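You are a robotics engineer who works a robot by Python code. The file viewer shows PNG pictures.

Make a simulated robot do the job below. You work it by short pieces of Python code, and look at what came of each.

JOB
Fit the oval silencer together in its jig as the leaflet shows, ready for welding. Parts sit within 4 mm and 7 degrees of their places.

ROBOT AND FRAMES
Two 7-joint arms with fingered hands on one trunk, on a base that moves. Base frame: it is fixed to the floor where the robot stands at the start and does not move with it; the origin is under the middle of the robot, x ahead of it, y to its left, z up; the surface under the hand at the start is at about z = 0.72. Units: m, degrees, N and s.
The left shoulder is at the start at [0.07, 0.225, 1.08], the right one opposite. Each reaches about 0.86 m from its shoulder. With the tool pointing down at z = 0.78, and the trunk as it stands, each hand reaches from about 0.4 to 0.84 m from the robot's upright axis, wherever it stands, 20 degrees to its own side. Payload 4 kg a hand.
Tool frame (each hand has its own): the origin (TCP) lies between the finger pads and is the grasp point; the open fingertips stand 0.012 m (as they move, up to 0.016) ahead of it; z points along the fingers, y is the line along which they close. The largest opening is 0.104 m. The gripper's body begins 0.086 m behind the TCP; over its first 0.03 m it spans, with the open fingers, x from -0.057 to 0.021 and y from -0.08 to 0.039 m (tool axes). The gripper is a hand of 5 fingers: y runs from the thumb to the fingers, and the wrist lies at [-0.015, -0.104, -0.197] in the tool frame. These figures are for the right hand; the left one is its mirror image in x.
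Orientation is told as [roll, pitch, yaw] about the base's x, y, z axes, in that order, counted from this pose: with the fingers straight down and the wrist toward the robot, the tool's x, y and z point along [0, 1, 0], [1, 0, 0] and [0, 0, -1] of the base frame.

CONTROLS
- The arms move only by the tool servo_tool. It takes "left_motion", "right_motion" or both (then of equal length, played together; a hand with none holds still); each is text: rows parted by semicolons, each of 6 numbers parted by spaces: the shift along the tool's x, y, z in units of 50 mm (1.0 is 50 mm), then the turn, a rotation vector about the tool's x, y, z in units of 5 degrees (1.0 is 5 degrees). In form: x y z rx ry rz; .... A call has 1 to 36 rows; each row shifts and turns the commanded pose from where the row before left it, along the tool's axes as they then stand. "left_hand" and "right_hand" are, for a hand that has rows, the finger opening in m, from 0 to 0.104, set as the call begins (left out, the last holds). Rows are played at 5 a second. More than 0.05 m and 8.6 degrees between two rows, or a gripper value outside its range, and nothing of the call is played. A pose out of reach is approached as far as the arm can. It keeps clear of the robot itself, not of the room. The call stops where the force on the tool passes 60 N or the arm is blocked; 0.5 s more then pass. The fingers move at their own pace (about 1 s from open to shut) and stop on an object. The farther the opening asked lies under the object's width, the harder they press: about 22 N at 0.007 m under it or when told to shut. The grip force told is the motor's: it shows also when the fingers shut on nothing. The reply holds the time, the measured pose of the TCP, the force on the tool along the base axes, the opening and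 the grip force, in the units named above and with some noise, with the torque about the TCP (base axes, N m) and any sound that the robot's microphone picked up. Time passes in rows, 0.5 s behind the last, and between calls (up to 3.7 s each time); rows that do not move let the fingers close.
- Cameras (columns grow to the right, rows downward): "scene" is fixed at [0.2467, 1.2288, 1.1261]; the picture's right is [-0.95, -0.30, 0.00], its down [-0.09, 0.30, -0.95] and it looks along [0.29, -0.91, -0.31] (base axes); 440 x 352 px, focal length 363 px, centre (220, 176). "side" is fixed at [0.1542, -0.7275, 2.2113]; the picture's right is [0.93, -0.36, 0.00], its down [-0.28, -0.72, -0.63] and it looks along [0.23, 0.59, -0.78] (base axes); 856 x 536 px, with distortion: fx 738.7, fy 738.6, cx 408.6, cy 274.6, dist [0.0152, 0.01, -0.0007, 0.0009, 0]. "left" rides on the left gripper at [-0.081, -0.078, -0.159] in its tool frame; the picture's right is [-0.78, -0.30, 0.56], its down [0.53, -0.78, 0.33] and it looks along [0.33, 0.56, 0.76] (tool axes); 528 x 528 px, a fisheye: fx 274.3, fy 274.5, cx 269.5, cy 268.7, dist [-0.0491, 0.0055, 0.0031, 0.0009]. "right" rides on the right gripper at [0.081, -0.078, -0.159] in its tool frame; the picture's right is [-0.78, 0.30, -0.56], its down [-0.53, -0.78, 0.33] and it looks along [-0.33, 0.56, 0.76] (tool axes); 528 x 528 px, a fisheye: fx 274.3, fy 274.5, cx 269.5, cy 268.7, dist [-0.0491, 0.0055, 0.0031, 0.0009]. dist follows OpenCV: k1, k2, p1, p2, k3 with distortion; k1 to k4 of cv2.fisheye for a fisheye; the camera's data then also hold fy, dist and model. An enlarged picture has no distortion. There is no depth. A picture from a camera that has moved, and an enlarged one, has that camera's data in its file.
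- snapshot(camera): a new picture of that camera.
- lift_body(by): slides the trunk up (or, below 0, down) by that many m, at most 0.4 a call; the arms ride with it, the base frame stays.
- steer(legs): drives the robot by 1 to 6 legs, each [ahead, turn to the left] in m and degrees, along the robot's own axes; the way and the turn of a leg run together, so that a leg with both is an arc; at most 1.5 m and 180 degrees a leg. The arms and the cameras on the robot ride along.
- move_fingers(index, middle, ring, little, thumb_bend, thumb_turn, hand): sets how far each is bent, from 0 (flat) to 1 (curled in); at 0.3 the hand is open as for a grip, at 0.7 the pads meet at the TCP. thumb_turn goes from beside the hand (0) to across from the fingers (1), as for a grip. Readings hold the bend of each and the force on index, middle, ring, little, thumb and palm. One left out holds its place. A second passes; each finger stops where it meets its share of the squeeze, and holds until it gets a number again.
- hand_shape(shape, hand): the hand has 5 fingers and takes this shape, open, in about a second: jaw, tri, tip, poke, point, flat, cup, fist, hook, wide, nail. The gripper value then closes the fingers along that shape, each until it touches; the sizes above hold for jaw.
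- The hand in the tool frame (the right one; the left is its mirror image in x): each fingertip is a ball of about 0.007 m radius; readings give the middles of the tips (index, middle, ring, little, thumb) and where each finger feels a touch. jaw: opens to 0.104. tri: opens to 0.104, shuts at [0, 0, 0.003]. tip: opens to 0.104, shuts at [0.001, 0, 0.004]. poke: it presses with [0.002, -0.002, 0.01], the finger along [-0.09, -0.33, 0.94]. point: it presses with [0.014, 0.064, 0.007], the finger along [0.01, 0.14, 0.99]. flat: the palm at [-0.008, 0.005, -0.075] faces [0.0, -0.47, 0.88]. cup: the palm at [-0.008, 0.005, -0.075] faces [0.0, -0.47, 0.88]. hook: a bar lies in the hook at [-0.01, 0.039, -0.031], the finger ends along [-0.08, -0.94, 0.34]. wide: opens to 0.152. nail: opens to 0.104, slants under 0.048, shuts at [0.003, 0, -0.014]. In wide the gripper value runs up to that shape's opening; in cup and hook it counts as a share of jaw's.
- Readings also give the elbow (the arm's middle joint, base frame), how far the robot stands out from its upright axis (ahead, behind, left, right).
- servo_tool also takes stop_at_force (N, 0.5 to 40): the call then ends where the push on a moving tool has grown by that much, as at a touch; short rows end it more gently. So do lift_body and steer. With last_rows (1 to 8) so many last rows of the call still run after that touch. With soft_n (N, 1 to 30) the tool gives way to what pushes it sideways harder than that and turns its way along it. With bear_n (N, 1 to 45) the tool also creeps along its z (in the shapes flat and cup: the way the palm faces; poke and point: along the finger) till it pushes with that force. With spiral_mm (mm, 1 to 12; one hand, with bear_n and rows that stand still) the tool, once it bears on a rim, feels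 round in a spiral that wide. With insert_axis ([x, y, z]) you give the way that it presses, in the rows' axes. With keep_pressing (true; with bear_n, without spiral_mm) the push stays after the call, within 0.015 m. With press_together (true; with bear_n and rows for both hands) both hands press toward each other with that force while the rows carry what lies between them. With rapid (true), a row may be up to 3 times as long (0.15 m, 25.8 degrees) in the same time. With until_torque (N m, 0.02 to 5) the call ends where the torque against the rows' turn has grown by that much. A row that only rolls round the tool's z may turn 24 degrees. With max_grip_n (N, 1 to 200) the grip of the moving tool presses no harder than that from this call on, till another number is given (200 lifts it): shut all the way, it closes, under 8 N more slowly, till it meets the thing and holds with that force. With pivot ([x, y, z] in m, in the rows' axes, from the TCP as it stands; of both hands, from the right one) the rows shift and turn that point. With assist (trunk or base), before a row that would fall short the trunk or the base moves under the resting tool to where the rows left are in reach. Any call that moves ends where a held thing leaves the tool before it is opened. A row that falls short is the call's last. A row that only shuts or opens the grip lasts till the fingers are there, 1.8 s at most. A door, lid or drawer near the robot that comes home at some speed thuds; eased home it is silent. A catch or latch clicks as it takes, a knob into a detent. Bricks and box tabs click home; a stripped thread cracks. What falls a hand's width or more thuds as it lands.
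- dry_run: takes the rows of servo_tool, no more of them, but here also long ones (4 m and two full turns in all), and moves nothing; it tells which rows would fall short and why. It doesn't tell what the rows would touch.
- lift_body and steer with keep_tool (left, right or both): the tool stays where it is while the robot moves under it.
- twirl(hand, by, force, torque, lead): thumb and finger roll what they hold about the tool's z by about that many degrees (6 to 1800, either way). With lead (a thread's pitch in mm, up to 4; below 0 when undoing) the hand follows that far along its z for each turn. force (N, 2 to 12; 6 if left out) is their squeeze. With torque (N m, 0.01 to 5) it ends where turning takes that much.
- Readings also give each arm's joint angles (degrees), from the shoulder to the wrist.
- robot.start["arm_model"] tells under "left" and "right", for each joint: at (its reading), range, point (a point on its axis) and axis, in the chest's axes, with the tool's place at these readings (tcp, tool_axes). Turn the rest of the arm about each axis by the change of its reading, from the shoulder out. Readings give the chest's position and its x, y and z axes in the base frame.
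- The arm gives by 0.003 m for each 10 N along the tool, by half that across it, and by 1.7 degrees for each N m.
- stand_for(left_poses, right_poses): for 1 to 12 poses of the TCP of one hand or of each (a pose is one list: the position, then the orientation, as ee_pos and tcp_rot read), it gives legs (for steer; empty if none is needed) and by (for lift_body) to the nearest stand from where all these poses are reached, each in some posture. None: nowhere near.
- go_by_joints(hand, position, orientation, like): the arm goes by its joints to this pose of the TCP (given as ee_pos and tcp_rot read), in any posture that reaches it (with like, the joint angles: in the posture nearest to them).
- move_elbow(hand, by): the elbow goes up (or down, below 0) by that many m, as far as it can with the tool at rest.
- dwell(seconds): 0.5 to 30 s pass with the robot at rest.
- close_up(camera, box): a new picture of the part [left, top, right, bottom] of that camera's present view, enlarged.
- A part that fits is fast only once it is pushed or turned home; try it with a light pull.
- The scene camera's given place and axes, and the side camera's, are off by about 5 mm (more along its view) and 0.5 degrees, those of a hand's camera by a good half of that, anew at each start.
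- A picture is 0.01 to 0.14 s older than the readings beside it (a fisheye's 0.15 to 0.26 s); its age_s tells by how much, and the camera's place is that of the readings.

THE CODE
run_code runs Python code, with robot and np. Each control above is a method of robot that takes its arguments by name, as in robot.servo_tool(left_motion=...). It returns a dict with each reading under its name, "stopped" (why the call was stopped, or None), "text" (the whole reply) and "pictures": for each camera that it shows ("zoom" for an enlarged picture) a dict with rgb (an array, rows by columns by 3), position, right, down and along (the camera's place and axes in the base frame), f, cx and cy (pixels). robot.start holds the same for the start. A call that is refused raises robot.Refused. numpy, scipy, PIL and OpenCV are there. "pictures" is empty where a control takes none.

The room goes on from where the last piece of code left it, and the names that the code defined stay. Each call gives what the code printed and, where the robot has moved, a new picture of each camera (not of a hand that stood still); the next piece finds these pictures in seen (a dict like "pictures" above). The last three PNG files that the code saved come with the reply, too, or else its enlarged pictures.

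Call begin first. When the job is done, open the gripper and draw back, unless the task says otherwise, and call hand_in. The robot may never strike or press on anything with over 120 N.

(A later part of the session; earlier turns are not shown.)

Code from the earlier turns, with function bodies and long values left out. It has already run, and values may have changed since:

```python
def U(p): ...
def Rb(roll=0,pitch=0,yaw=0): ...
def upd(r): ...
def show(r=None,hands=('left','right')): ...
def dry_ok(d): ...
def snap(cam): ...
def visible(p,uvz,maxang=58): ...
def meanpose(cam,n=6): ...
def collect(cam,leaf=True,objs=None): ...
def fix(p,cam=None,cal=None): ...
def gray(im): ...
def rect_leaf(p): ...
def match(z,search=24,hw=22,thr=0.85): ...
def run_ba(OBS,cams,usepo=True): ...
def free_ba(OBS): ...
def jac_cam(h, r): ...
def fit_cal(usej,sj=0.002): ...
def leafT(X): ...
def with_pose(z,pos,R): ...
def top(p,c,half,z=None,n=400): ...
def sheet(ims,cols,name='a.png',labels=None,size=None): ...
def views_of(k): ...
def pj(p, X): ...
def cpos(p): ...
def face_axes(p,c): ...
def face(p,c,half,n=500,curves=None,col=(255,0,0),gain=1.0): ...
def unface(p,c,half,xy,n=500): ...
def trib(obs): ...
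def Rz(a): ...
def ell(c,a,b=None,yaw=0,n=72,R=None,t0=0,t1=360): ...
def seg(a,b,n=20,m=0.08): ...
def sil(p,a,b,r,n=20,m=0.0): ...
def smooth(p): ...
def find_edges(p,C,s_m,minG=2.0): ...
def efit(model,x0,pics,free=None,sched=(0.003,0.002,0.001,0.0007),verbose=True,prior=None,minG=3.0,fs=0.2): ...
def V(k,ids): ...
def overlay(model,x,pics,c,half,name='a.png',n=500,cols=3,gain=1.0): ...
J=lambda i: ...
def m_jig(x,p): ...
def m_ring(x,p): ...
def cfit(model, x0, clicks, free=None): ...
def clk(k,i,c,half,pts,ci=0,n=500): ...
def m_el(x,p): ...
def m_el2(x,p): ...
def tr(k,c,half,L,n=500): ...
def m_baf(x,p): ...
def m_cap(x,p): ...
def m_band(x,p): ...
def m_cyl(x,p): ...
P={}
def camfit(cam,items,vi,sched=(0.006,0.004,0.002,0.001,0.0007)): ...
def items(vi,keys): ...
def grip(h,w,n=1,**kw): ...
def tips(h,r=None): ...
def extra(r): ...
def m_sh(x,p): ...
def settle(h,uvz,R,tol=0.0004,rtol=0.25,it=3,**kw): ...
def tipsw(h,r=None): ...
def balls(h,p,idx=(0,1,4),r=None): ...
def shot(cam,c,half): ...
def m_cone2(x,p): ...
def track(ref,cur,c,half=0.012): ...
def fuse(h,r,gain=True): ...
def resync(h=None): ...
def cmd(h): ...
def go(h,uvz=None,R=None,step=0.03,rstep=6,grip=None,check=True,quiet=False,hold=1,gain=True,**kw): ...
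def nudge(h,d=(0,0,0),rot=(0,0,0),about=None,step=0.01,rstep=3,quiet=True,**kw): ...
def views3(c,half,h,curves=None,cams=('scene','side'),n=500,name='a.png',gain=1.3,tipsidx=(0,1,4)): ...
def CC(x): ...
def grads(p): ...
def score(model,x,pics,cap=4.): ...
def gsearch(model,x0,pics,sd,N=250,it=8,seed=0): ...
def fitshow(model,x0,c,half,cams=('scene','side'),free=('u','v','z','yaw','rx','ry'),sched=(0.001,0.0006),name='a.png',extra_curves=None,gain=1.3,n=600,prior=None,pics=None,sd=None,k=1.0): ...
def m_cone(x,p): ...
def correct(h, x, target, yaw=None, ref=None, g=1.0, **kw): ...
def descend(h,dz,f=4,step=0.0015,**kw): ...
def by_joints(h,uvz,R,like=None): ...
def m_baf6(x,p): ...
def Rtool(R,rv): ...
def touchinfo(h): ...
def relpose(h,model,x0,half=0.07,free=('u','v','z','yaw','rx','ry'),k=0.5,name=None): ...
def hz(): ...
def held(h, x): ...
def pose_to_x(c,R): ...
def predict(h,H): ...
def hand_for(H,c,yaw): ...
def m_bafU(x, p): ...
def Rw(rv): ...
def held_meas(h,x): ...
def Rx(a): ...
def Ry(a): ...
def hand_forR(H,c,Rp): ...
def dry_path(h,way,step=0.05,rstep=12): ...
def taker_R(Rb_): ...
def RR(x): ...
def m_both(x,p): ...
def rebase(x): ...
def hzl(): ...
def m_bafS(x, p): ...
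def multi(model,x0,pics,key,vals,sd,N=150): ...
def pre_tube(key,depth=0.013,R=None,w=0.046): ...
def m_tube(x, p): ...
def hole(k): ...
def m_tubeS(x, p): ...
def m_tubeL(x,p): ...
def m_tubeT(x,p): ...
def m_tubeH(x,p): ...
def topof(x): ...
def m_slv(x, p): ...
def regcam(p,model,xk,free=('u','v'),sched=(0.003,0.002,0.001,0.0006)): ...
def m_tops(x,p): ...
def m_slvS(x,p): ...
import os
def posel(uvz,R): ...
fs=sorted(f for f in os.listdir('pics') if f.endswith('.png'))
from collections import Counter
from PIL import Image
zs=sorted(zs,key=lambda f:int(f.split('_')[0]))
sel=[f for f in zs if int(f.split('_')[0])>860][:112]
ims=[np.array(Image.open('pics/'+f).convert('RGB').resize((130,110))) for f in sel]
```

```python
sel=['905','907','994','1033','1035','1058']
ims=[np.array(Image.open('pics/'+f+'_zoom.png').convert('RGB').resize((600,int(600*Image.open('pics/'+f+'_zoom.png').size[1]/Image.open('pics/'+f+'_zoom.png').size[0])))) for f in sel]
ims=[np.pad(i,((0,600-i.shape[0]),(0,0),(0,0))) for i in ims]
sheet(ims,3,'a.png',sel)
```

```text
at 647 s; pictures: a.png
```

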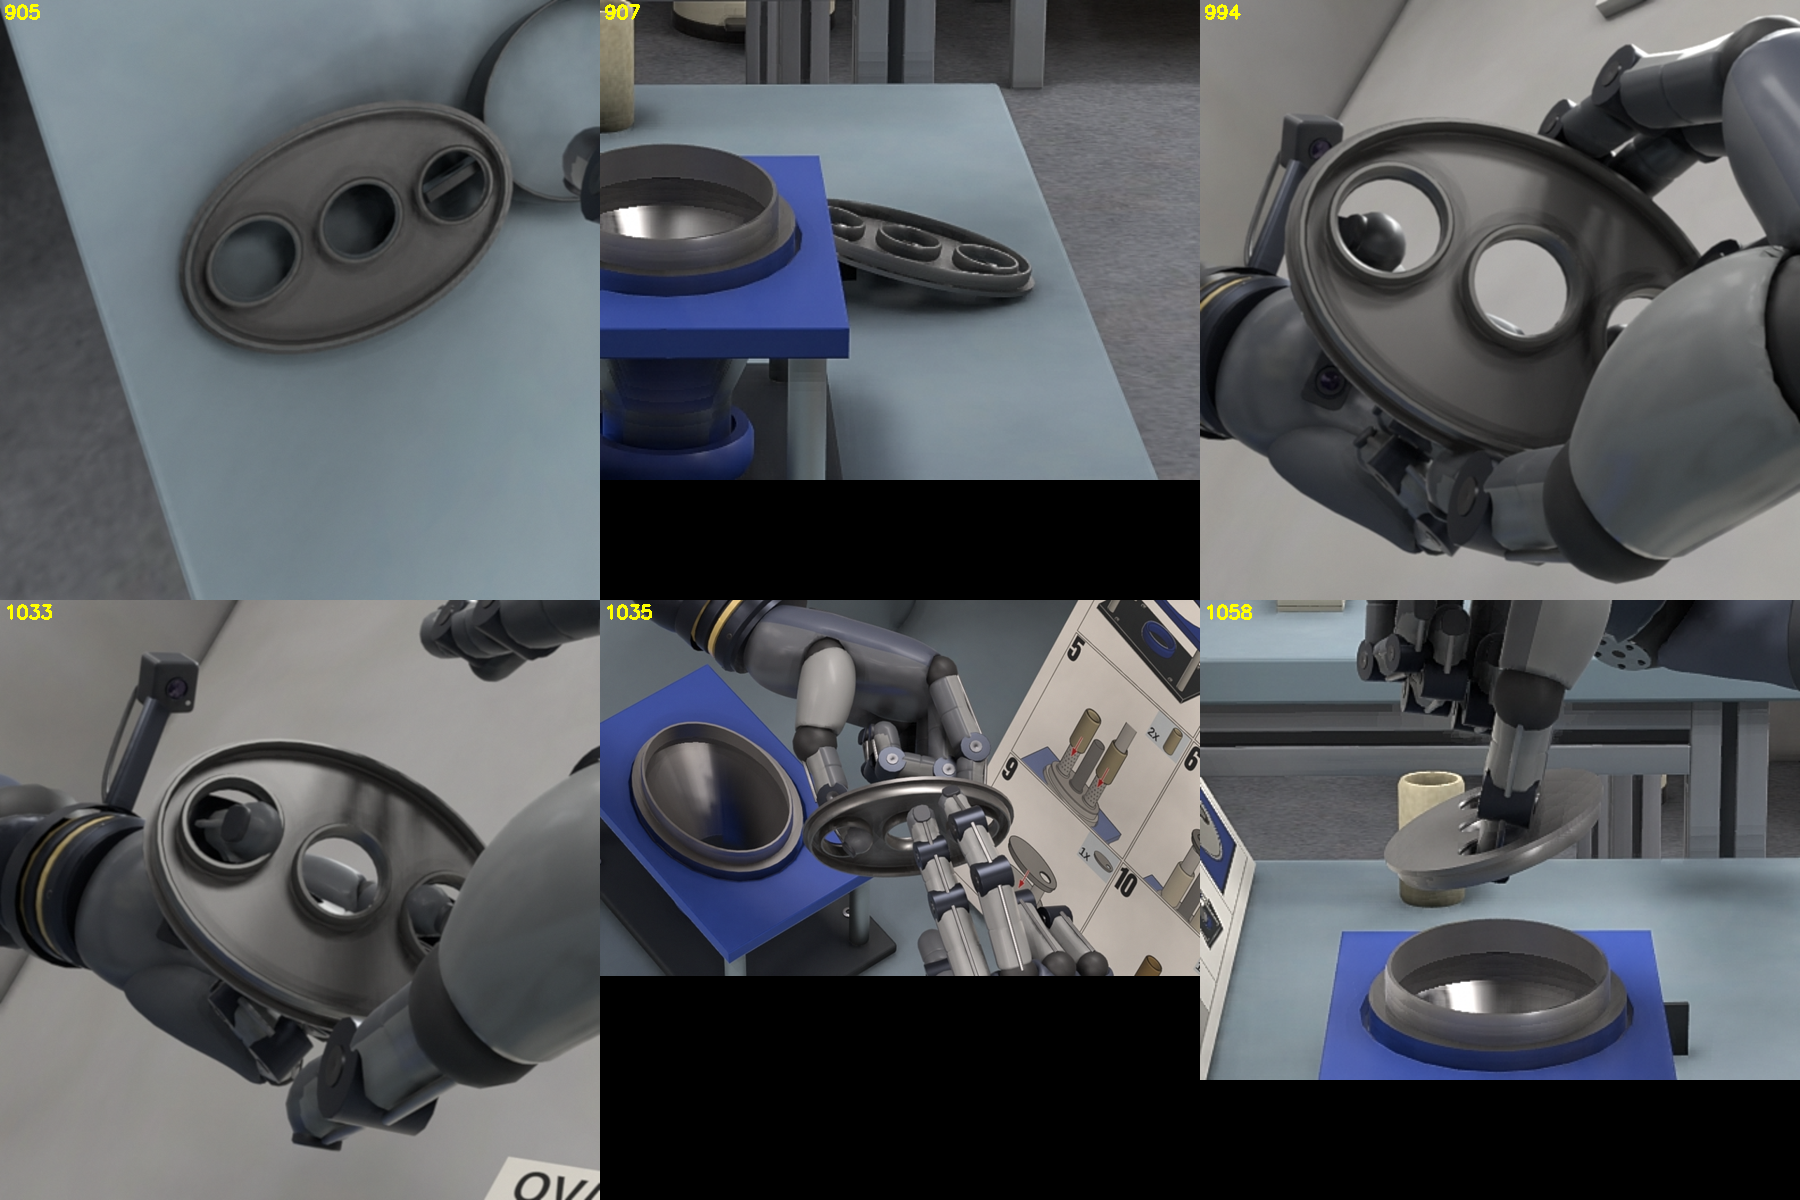

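```python
ims=[]
for cam,c in (('side',(0.42,0.65,0.719)),('left',(0.42,0.65,0.719)),('scene',(0.55,0.66,0.719)),('side',(0.97,0.68,0.719))):
    p=shot(cam,c,0.14)
    cur=[seg((0.389,0.5,0.719),(0.389,0.671,0.719),60),seg((0.389,0.671,0.719),(1.005,0.671,0.719),200)]
    ims.append(face(p,c,0.10,500,cur))
sheet(ims,4,'a.png')
def m_edge(x,p):
    c=CC(x);R=Rz(x['yaw']); return [seg(c+R@[0.005,0,0],c+R@[0.16,0,0],40),seg(c+R@[0,-0.005,0],c+R@[0,-0.16,0],40)]
```

```text
at 647 s; pictures: a.png
```

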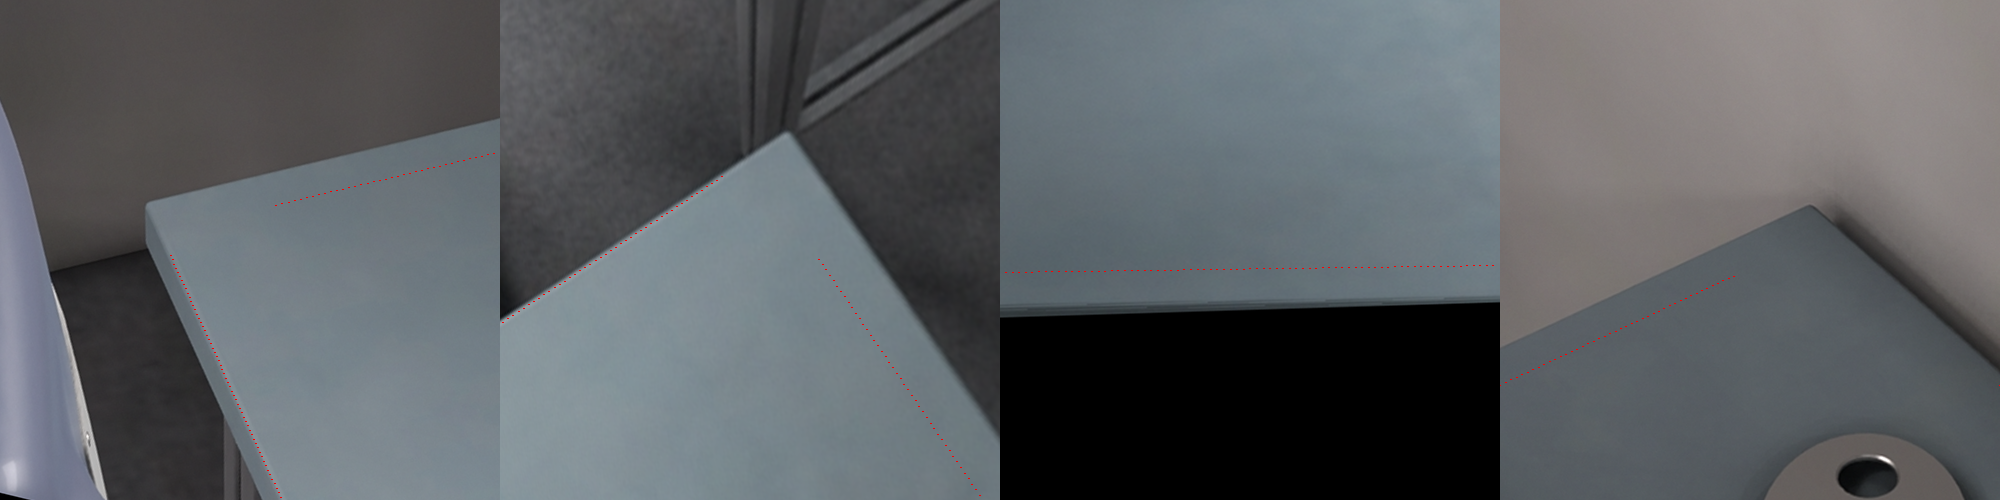

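```python
COR=fitshow(m_edge,dict(u=0.388,v=0.688,z=0.719,yaw=0),(0.45,0.62,0.719),0.12,cams=('side','left'),free=('u','v','yaw'),sd=dict(u=0.001,v=0.002,yaw=0.2),sched=(0.002,0.001),name='b.png')
def m_shell(x,p):   # origin: centre of the top rim
    c=CC(x);R=RR(x);ax=R[:,2]; d=(cpos(p)-c)@R; a,b=x['a'],x['b']
    out=[ell(c,a,b,R=R)] if x.get('rim',1) else []
    q=np.array([d[0]/a,d[1]/b]); nq=np.linalg.norm(q); th=np.arctan2(q[1],q[0]); dl=np.arccos(min(1,1/nq))
    for s in(1,-1):
        e=c+R@[a*np.cos(th+s*dl),b*np.sin(th+s*dl),0]
        out.append(np.linspace(e-x.get('top',0.005)*ax,e-(x['L']-0.003)*ax,40))
    if x.get('bottom',1): out.append(ell(c-x['L']*ax,a,b,R=R,n=40,t0=np.degrees(th-dl)+10,t1=np.degrees(th+dl)-10))
    return out
SH=fitshow(m_shell,dict(P['shell'],L=0.15,rx=0,ry=0),CC(P['shell'])-[0,0,0.07],0.11,cams=('scene','side'),free=('u','v','z','yaw','a','b','L'),sd=dict(u=0.0005,v=0.0005,yaw=0.5))
```

```text
{'u': 0.3881, 'v': 0.6902, 'yaw': -0.1032} | mad mm [(0.41, 80), (0.14, 80)]
{'u': 0.7736, 'v': 0.3323, 'z': 0.869, 'yaw': 40.6328, 'a': 0.0552, 'b': 0.0391, 'L': 0.1509} | mad mm [(0.17, 188), (0.27, 173)]
at 647 s; pictures: b.png, a.png
```

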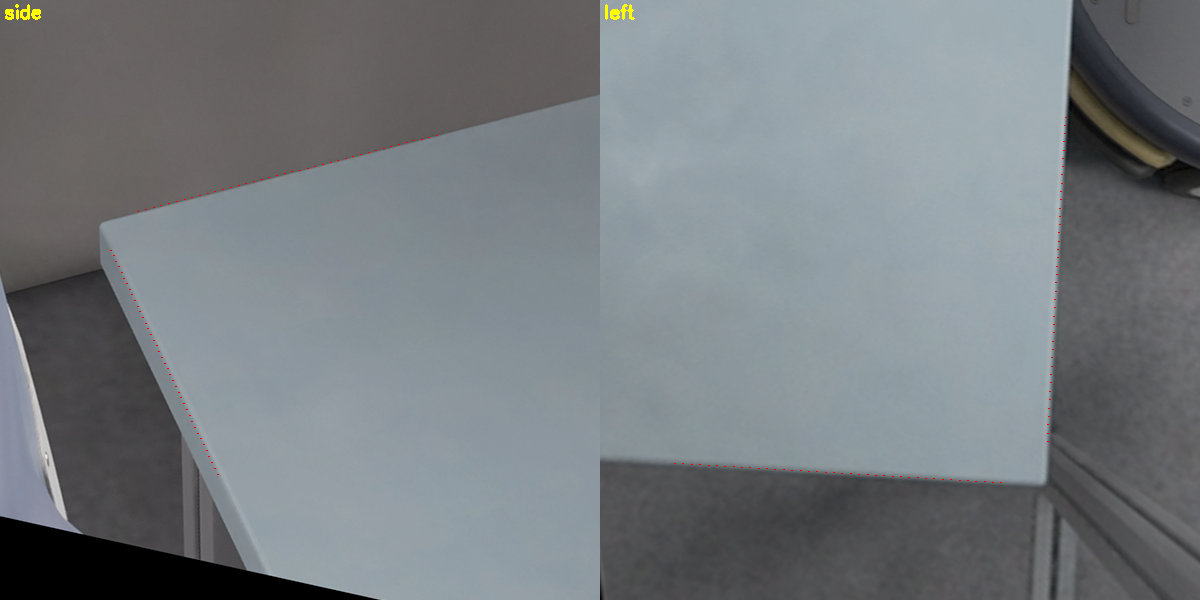

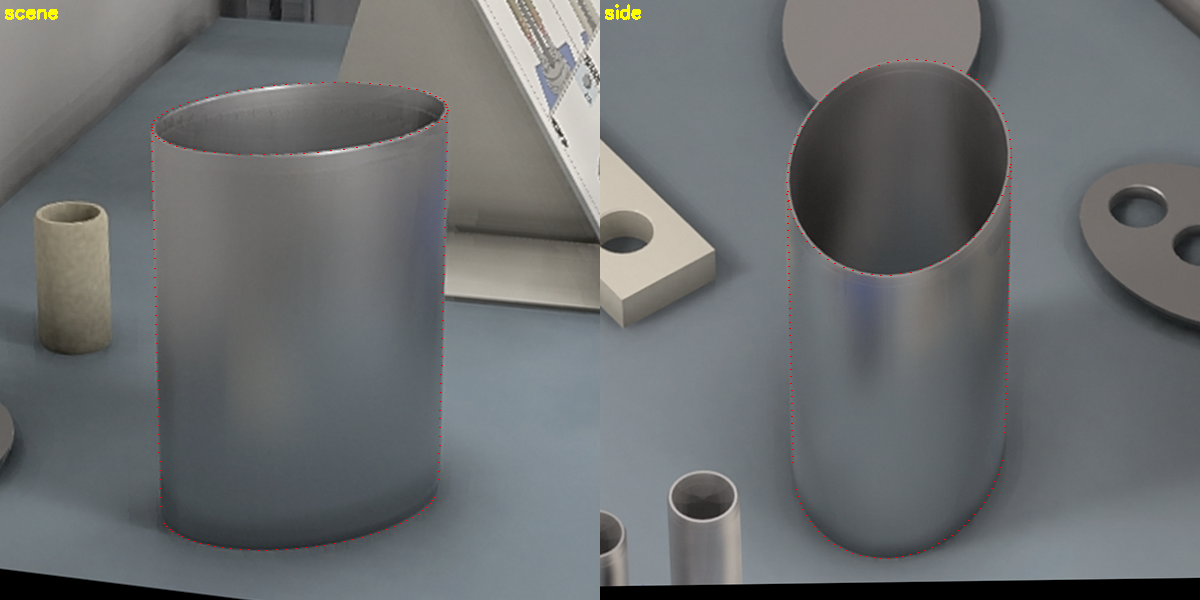

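```python
yS=41.2-90
Rs=Rtool(Rb(0,0,yS),[-0.0,0,0]); cS=CC(SH)+[0,0,-0.014+0.0035]
way=[((0.62,0.52,0.97),Rb(0,0,0)),(cS+[0,0,0.08],Rs),(cS,Rs),(cS+[0,0,0.03],Rs),((0.66,0.43,cS[2]+0.03),Rb(0,0,-25)),((0.66,0.615,cS[2]+0.03),Rb(0,0,0)),((0.66,0.615,cS[2]),Rb(0,0,0))]
print(dry_path('left',way))
go('left',*way[0],step=0.025,grip=0.102,quiet=True)
go('left',*way[1],step=0.025)
r=go('left',cS+[0,0,0.03],Rs,step=0.01,hold=2)
T=tipsw('left'); print('tips rel',((T-CC(SH))@Rz(yS))*1000)
pics=views3(CC(SH)+[0,0,0.01],0.08,'left',lambda p:m_shell(SH,p),('scene','side','left'),n=600)
```

```text
(22, 'every row is in reach')
t 652.0 stopped: None
  left uvz [0.774  0.3306 0.9386] rpy [  0.    0.2 -49. ] F [-0.2 -1.5  0.4] T [ 0.    0.   -0.04] w 0.097 g 0.1 ff [0.1, 0.0, 0.0, 0.0, 0.0, 0.1]
     q [76.8, 29.4, -73.5, 68.7, 84.2, -58.9, -14.0] el [0.461 0.591 1.115]
t 653.7 stopped: None
  left uvz [0.7737 0.332  0.8879] rpy [  0.    0.  -48.9] F [ 0.  -0.1 -0. ] T [-0.02  0.01  0.  ] w 0.097 g 0.0 ff [0.0, 0.0, 0.0, 0.0, 0.0, 0.1]
     q [72.1, 28.7, -73.8, 66.9, 82.3, -54.6, -16.0] el [0.451 0.585 1.089]
tips rel [[ 58.6901  -9.8332  15.751 ]
 [ 58.6222   8.567   14.651 ]
 [ -6.9492  24.9814  74.151 ]
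 [ -7.3294  36.3821  81.051 ]
 [-57.5937  -0.4302  15.951 ]]
at 654 s; pictures: scene, left, side, a.png
```

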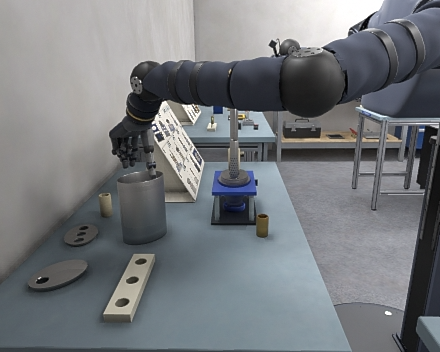

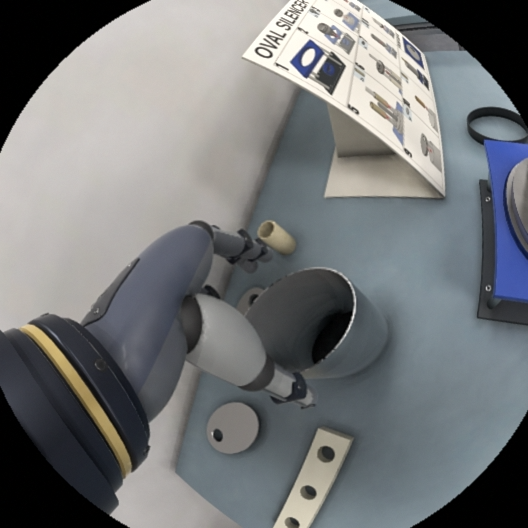

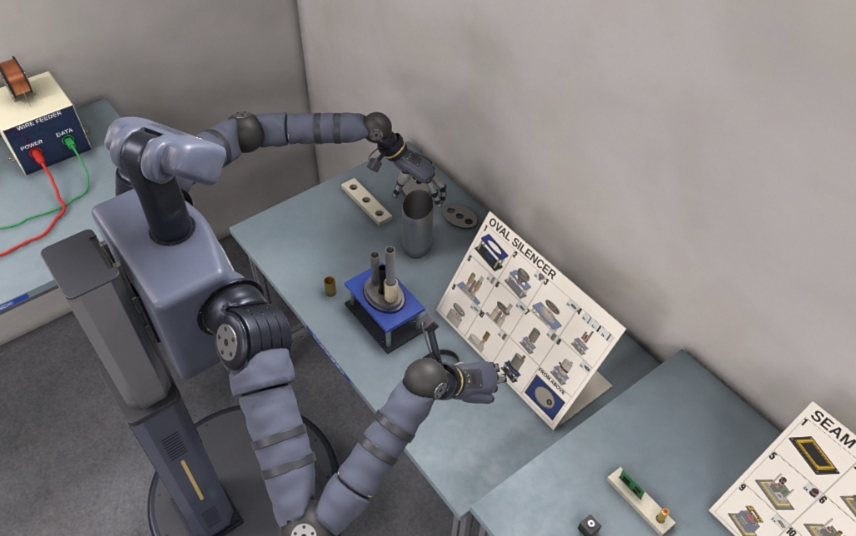

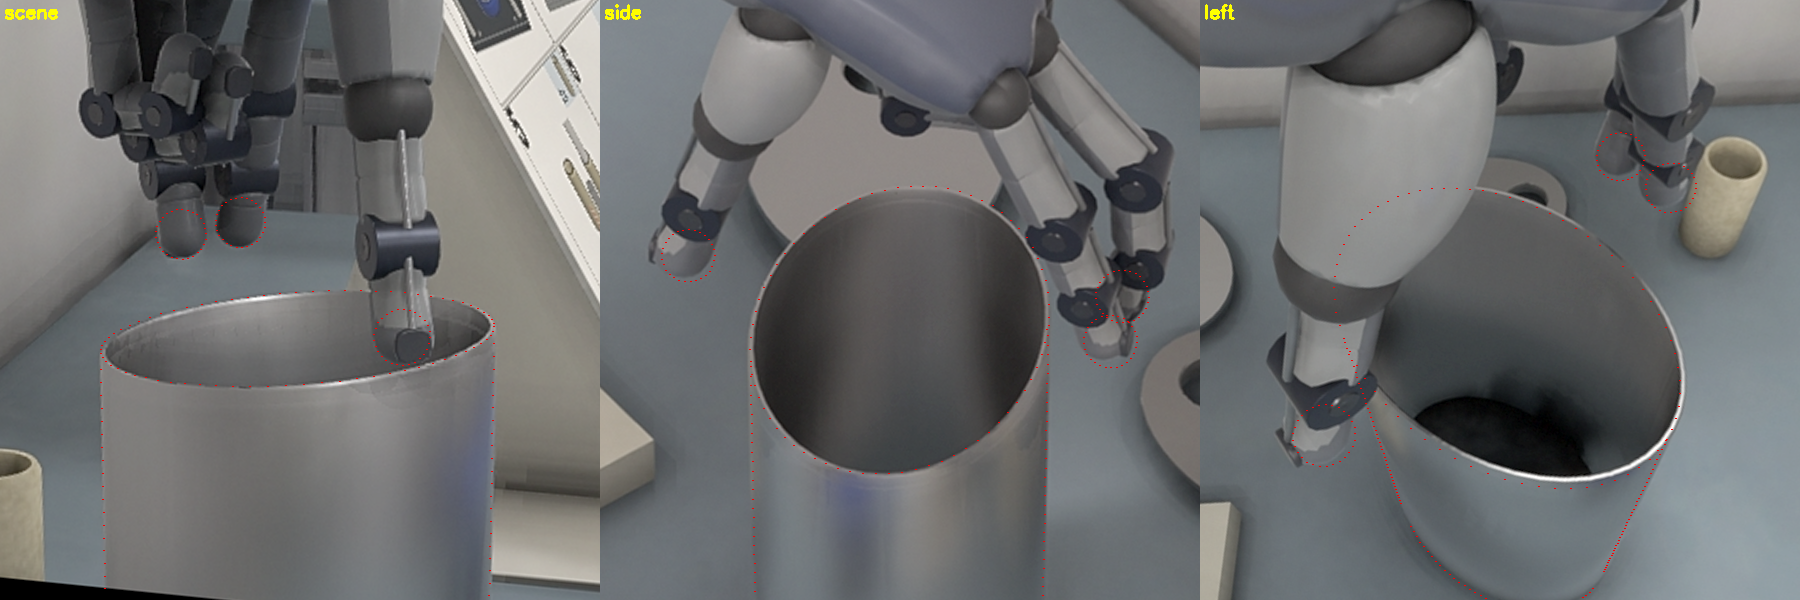

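```python
cS=CC(SH)+[0,0,-0.011+0.0030]
r=go('left',cS,Rs,step=0.004,stop_at_force=2,hold=2)
grip('left',0.082,3,max_grip_n=3); r=grip('left',0.06,7,max_grip_n=16); r=grip('left',0.06,3); show(r,('left',)); touchinfo('left')
pics=views3(CC(SH)+[0,0,0.0],0.07,'left',lambda p:m_shell(SH,p),('scene','side','left'),n=600)
```

```text
t 655.7 stopped: None
  left uvz [0.7737 0.3316 0.8632] rpy [  0.    0.  -48.9] F [-0.1  0.4 -0.2] T [ 0.   -0.02  0.01] w 0.097 g 0.1 ff [0.0, 0.0, 0.0, 0.0, 0.1, 0.1]
     q [69.6, 27.8, -73.8, 64.9, 81.7, -52.3, -17.8] el [0.453 0.583 1.076]
t 659.9 stopped: None
  left uvz [0.7736 0.3316 0.8631] rpy [  0.   0. -49.] F [-0.1  0.   0. ] T [ 0.04  0.02 -0.04] w 0.0762 g 16.1 ff [7.3, 6.7, 0.0, 0.1, 14.3, 0.1]
     q [69.6, 27.8, -73.8, 64.9, 81.8, -52.3, -17.9] el [0.453 0.583 1.076]
     idx c [-7.5 43.   4.1] touch-c [-0.4 -3.3  0.5] F 7.3
     mid c [ 9.3 44.5  4.3] touch-c [-2.  -5.2 -0.7] F 6.7
     thb c [ -0.6 -44.8   3.7] touch-c [ 0.1  5.3 -0.4] F 14.3
at 660 s; pictures: scene, left, side, a.png
```

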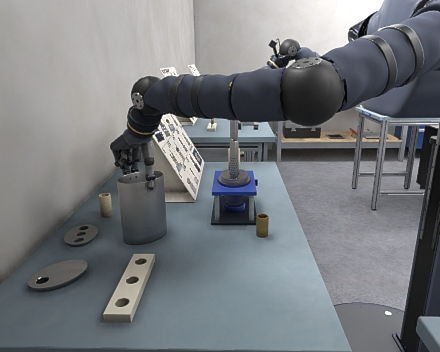

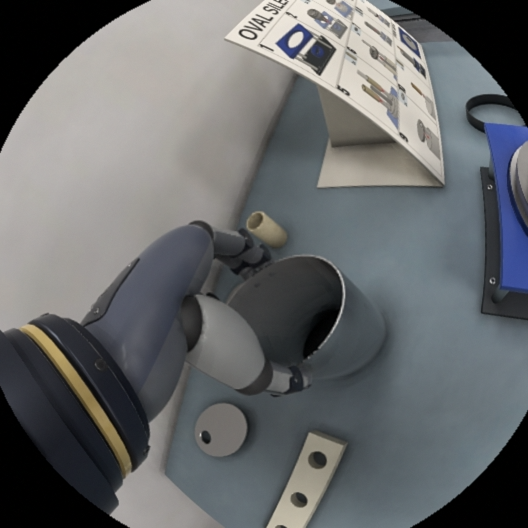

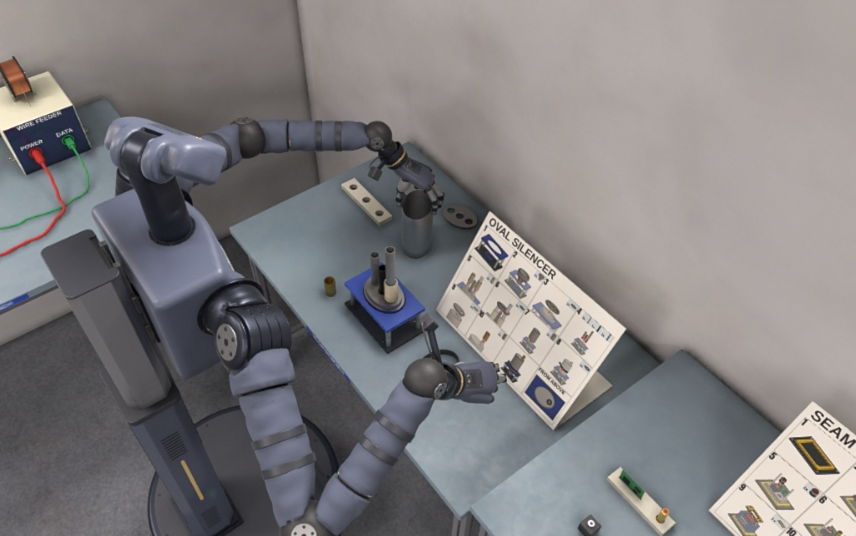

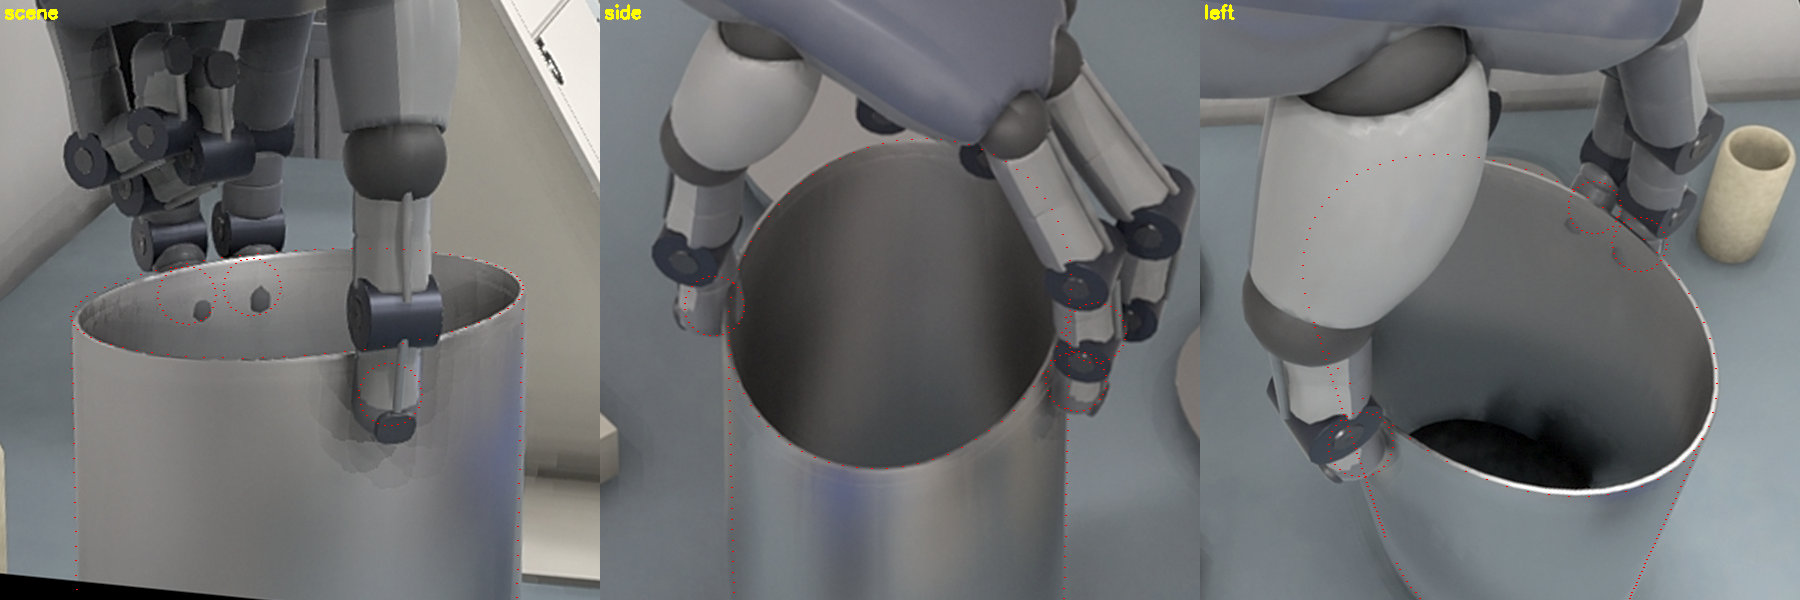

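```python
r=nudge('left',(0,0,0.007),step=0.0015,hold=4); show(r,('left',))
x1=fitshow(m_shell,dict(SH,z=SH['z']+0.006,top=0.02),CC(SH)-[0,0,0.07],0.11,cams=('scene','side'),free=('u','v','z','yaw','rx','ry'),k=0.4,name=None)
r=upd(robot.dwell(seconds=5)); show(r,('left',)); touchinfo('left')
x2=fitshow(m_shell,x1,CC(SH)-[0,0,0.07],0.11,cams=('scene','side'),free=('u','v','z','yaw','rx','ry'),k=0.3)
```

```text
t 661.8 stopped: None
  left uvz [0.7739 0.3332 0.8665] rpy [ -0.1   0.  -48.9] F [ 0.1  0.4 -6.5] T [ 0.02 -0.01 -0.02] w 0.0762 g 15.4 ff [7.1, 6.6, 0.0, 0.0, 13.8, 0.1]
     q [69.9, 28.1, -73.7, 65.6, 81.6, -52.8, -17.2] el [0.451 0.586 1.08 ]
{'u': 0.773, 'v': 0.3325, 'z': 0.8727, 'yaw': 41.2865, 'rx': -0.2752, 'ry': 0.4102} | mad mm [(0.18, 184), (0.22, 157)]
t 666.8 stopped: None
  left uvz [0.7739 0.3333 0.8663] rpy [ -0.1   0.  -48.9] F [ 0.   0.  -6.8] T [-0.01 -0.01 -0.01] w 0.0772 g 15.5 ff [7.3, 6.8, 0.0, 0.0, 14.2, 0.0]
     q [69.9, 28.1, -73.7, 65.6, 81.5, -52.8, -17.2] el [0.451 0.586 1.08 ]
     idx c [-8.5 44.7  3.2] touch-c [-0.1 -4.7  1.6] F 7.3
     mid c [ 7.8 44.5  4. ] touch-c [-0.1 -5.9 -0.3] F 6.8
     thb c [ -1.1 -43.6   4. ] touch-c [-0.5  3.4 -1.5] F 14.2
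{'u': 0.7727, 'v': 0.3323, 'z': 0.8723, 'yaw': 41.4264, 'rx': -0.5027, 'ry': 0.3356} | mad mm [(0.23, 188), (0.25, 155)]
at 667 s; pictures: scene, left, side, a.png
```

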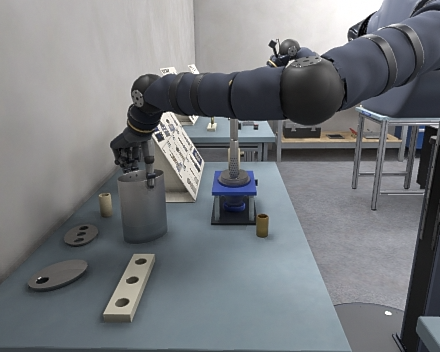

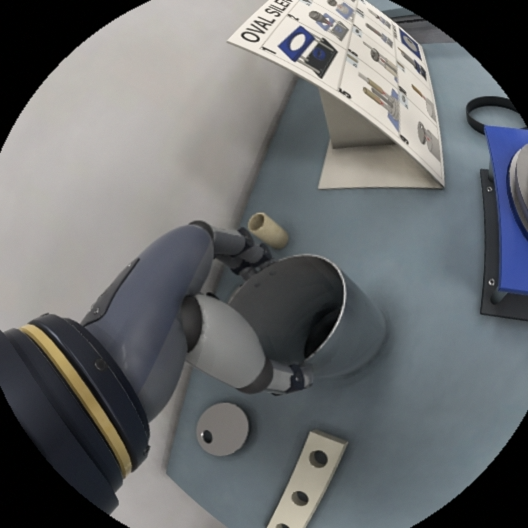

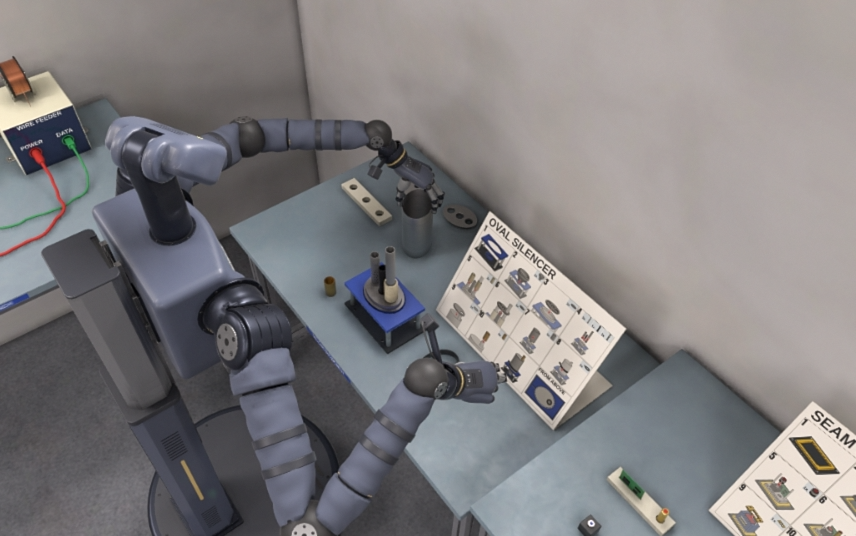

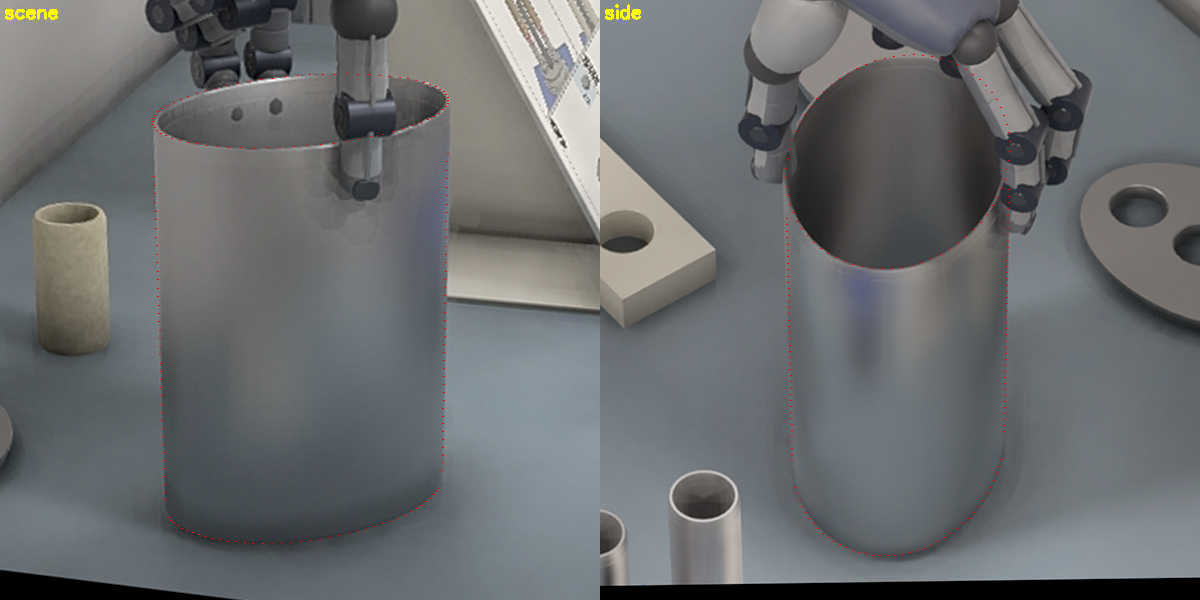

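```python
grip('left',0.06,2,max_grip_n=20)
z=cmd('left')[0][2]+0.006
nudge('left',(0,0,0.006),step=0.003,hold=0)
r=go('left',(0.662,0.39,z),Rb(0,0,-12),step=0.008,rstep=2.5,hold=0,gain=False)
r=go('left',(0.658,0.612,z),Rb(0,0,0),step=0.01,rstep=2.5,hold=3,gain=False)
x3=fitshow(m_shell,dict(x2,u=0.658,v=0.612,z=0.877,yaw=90),(0.658,0.612,0.80),0.11,cams=('scene','side'),free=('u','v','z','yaw','rx','ry'),k=0.8)
```

```text
t 672.6 stopped: None
  left uvz [0.6611 0.3891 0.8761] rpy [  0.   -0.4 -12. ] F [-0.3  0.3 -5.6] T [0.01 0.01 0.01] w 0.0765 g 20.5 ff [8.7, 8.9, 0.1, 0.0, 17.6, 0.1]
     q [64.3, 48.2, -76.4, 108.2, 43.4, -64.8, 52.6] el [0.382 0.679 1.081]
t 677.9 stopped: None
  left uvz [0.6585 0.6114 0.8733] rpy [-0.3  0.   0.3] F [ 0.1  0.3 -6.6] T [ 0.01  0.02 -0.02] w 0.0738 g 19.7 ff [8.6, 8.6, 0.0, 0.1, 17.4, 0.0]
     q [59.9, 72.1, -72.1, 101.0, 56.9, -49.7, 38.4] el [0.275 0.755 1.122]
{'u': 0.6566, 'v': 0.6114, 'z': 0.8797, 'yaw': 93.5063, 'rx': -0.2417, 'ry': 0.0875} | mad mm [(0.25, 159), (0.18, 110)]
at 678 s; pictures: scene, left, side, a.png
```

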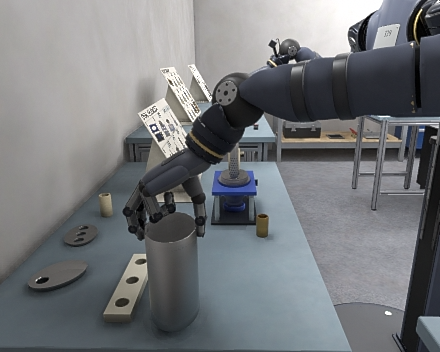

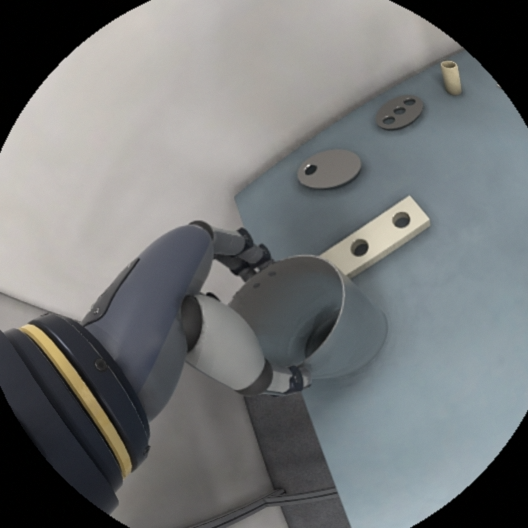

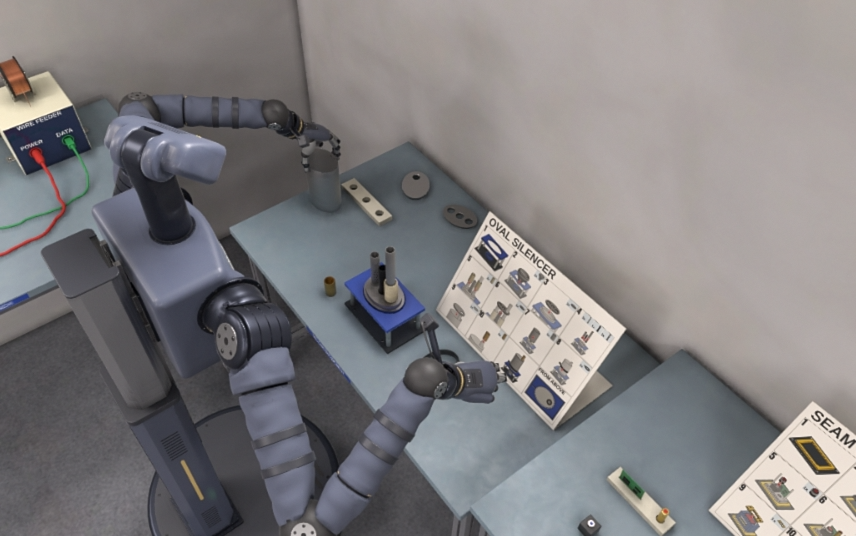

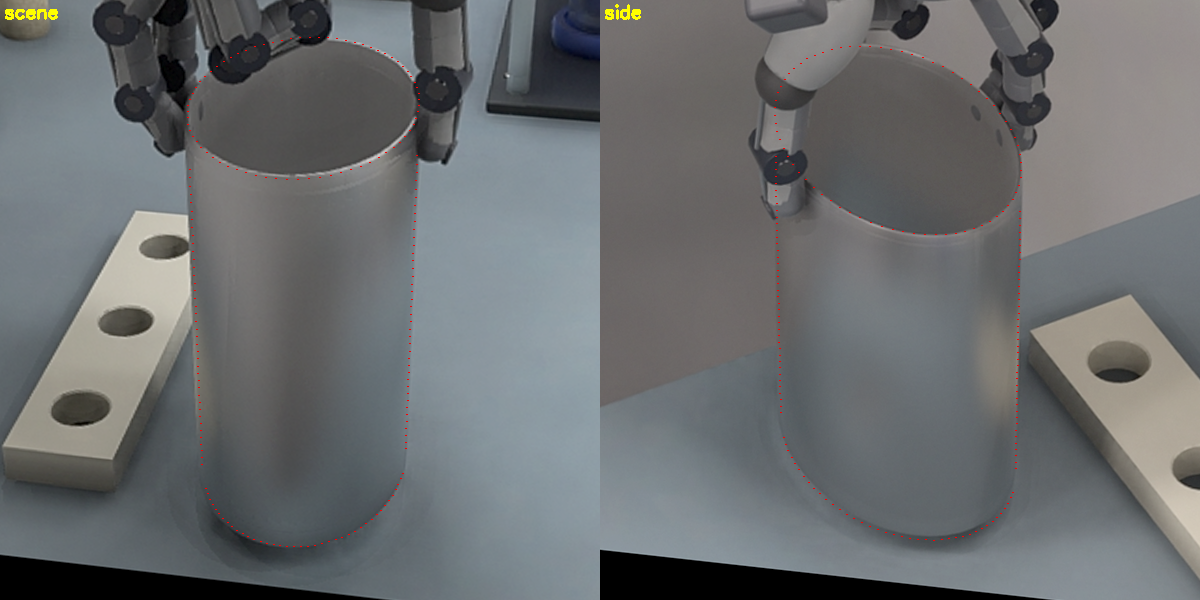

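```python
st=descend('left',0.016,f=7,step=0.0015)
grip('left',0.102,5)
nudge('left',(0,0,0.03),step=0.006,hold=0)
r=nudge('left',(0,-0.03,0.07),step=0.02,hold=1); show(r,('left',))
SH2=fitshow(m_shell,dict(x3,z=0.869,rx=0,ry=0,top=0.005),(0.658,0.612,0.80),0.11,cams=('scene','side'),free=('u','v','z','yaw'),k=0.5)
```

```text
>> stopped in row 11 (left hand): the force on the tool changed by as much as was asked; the commanded pose now lies on the row's line, as far along as the tool got
stopped: stopped in row 11 (left hand): the force on the tool changed by as much as was asked; the commanded pose now lies on the row's line, as far along as the tool got
t 681.3 stopped: None
  left uvz [0.6583 0.6116 0.8638] rpy [-0.1  0.   0.3] F [ 0.4 -0.3 -4. ] T [-0.01  0.01  0.01] w 0.0737 g 19.9 ff [9.1, 9.0, 0.0, 0.0, 17.6, 0.0]
     q [58.6, 71.7, -72.3, 100.3, 55.9, -48.4, 38.8] el [0.275 0.753 1.118]
t 686.8 stopped: None
  left uvz [0.6601 0.5821 0.962 ] rpy [-0.1  0.   0.3] F [1.2 0.4 0.1] T [ 0.    0.   -0.02] w 0.0981 g 0.0 ff [0.1, 0.1, 0.0, 0.0, 0.0, 0.0]
     q [67.4, 71.2, -66.0, 106.7, 61.9, -64.0, 38.4] el [0.284 0.748 1.139]
{'u': 0.6562, 'v': 0.6122, 'z': 0.8695, 'yaw': 95.1724} | mad mm [(0.4, 158), (0.18, 176)]
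at 687 s; pictures: scene, left, side, a.png
```

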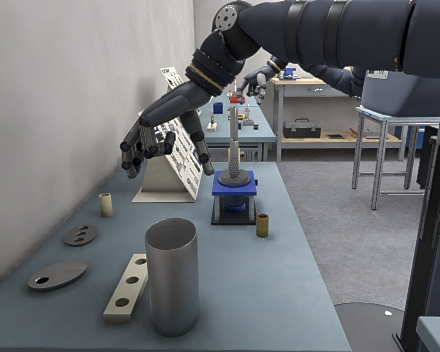

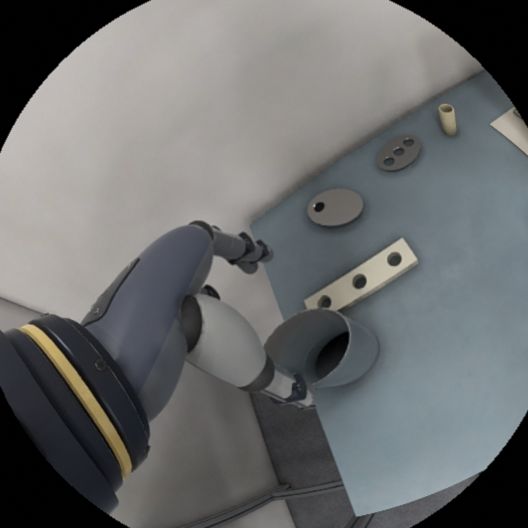

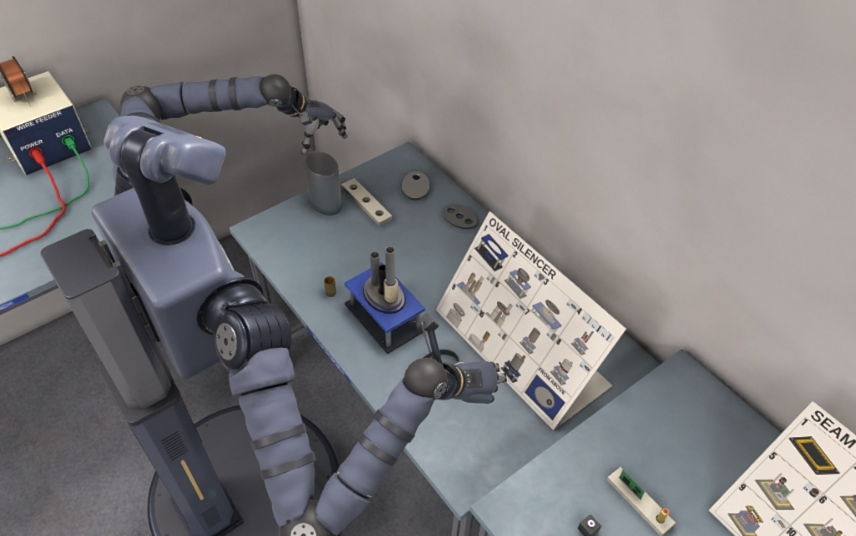

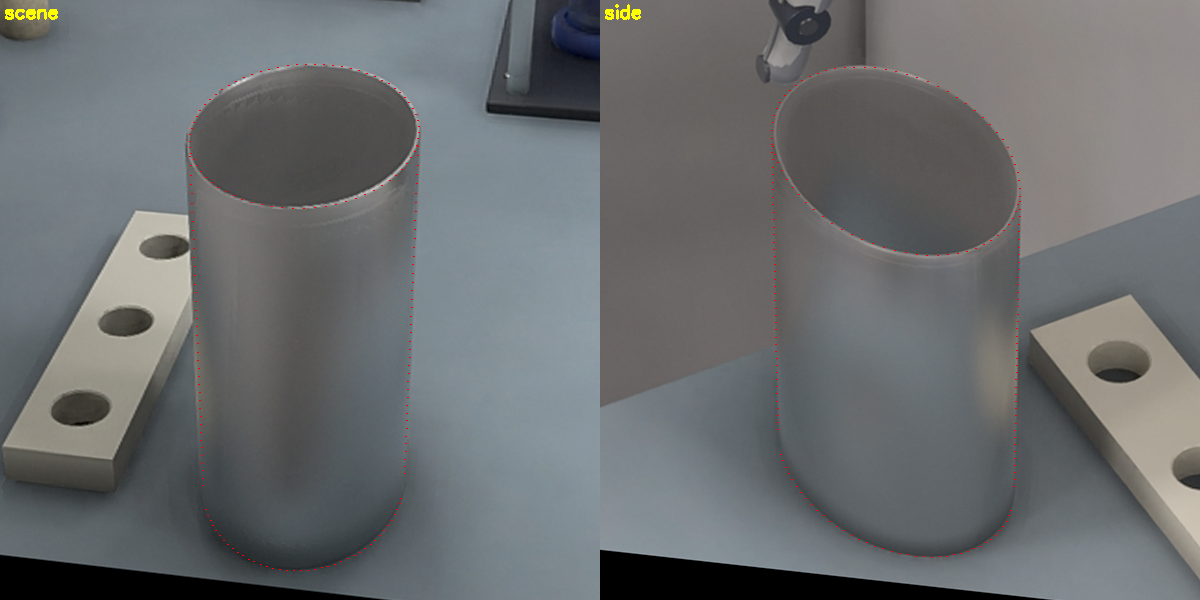

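```python
r=go('left',(0.66,0.42,0.98),Rb(0,0,0),step=0.025,quiet=True)
r=upd(robot.hand_shape(shape='poke',hand='left')); extra(r); print(tips('left')*1000)
r=upd(robot.steer(legs=[[0.17,0]],stop_at_force=10)); extra(r); print(r['text'][:600])
r=upd(robot.dwell(seconds=0.6)); resync(); show(r); print(U(r['chest position']), r['chest axes'])
```

```text
[[ -1.5   7.3   4.9]
 [  8.7  -4.1 -45.5]
 [ 25.1  -7.3 -51.5]
 [ 38.7  -9.  -55.1]
 [-10.7   2.5 -39.3]]
clock: 694.4
left_ee_pos: [0.685, 0.6258, 0.979]
left_tcp_rot: [-0.2, -0.1, 15.2]
left_ft_force: [-0.5, -0.3, 0.1]
left_wrist_torque: [0.07, -0.02, 0.04]
left_grip_width: 0.0001
left_grip_force: 0.0
left_shape: poke
left_bend: [0.71, 0.93, 0.95, 0.96, 1.0, 1.0]
left_finger forces: [0.0, 0.0, 0.0, 0.0, 0.0, 0.1]
left_fingertips: [[-0.002, 0.001, 0.0032], [0.0084, -0.0039, -0.0477], [0.0249, -0.0067, -0.0559], [0.0371, -0.0092, -0.0621], [-0.0064, -0.0025, -0.0412]]
left_joint angles: [72.5, 50.6, -68.7, 113.2, 51.0, -81.7, 58.9]
left_elbow: [0.3538, 0.8105, 1.1181]
right_ee_pos: [0.6987, -0.013
t 695.0 stopped: None
  left uvz [0.8277 0.42   0.9786] rpy [-0.2 -0.1 -0.3] F [ 0.6  0.  -0.3] T [0.03 0.01 0.02] w 0.0001 g 0.0 ff [0.0, 0.1, 0.0, 0.0, 0.1, 0.0]
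     q [72.5, 50.6, -68.7, 113.2, 51.0, -81.7, 58.9] el [0.558 0.686 1.118]
  right uvz [ 0.67   -0.2     0.9798] rpy [ 25.    0.1 -29.5] F [-0.2 -0.2  0. ] T [0. 0. 0.] w 0.0562 g 0.2 ff [0.0, 0.0, 0.0, 0.0, 0.0, 0.0]
     q [-29.7, 54.0, 46.7, 131.1, 62.3, -75.1, 50.5] el [ 0.258 -0.276  1.013]
[0.2667 0.221  1.1791] [[0.9642, 0.2653, -0.0001], [-0.2653, 0.9642, 0.0001], [0.0001, 0.0, 1.0]]
at 695 s; pictures: scene, right, left, side
```

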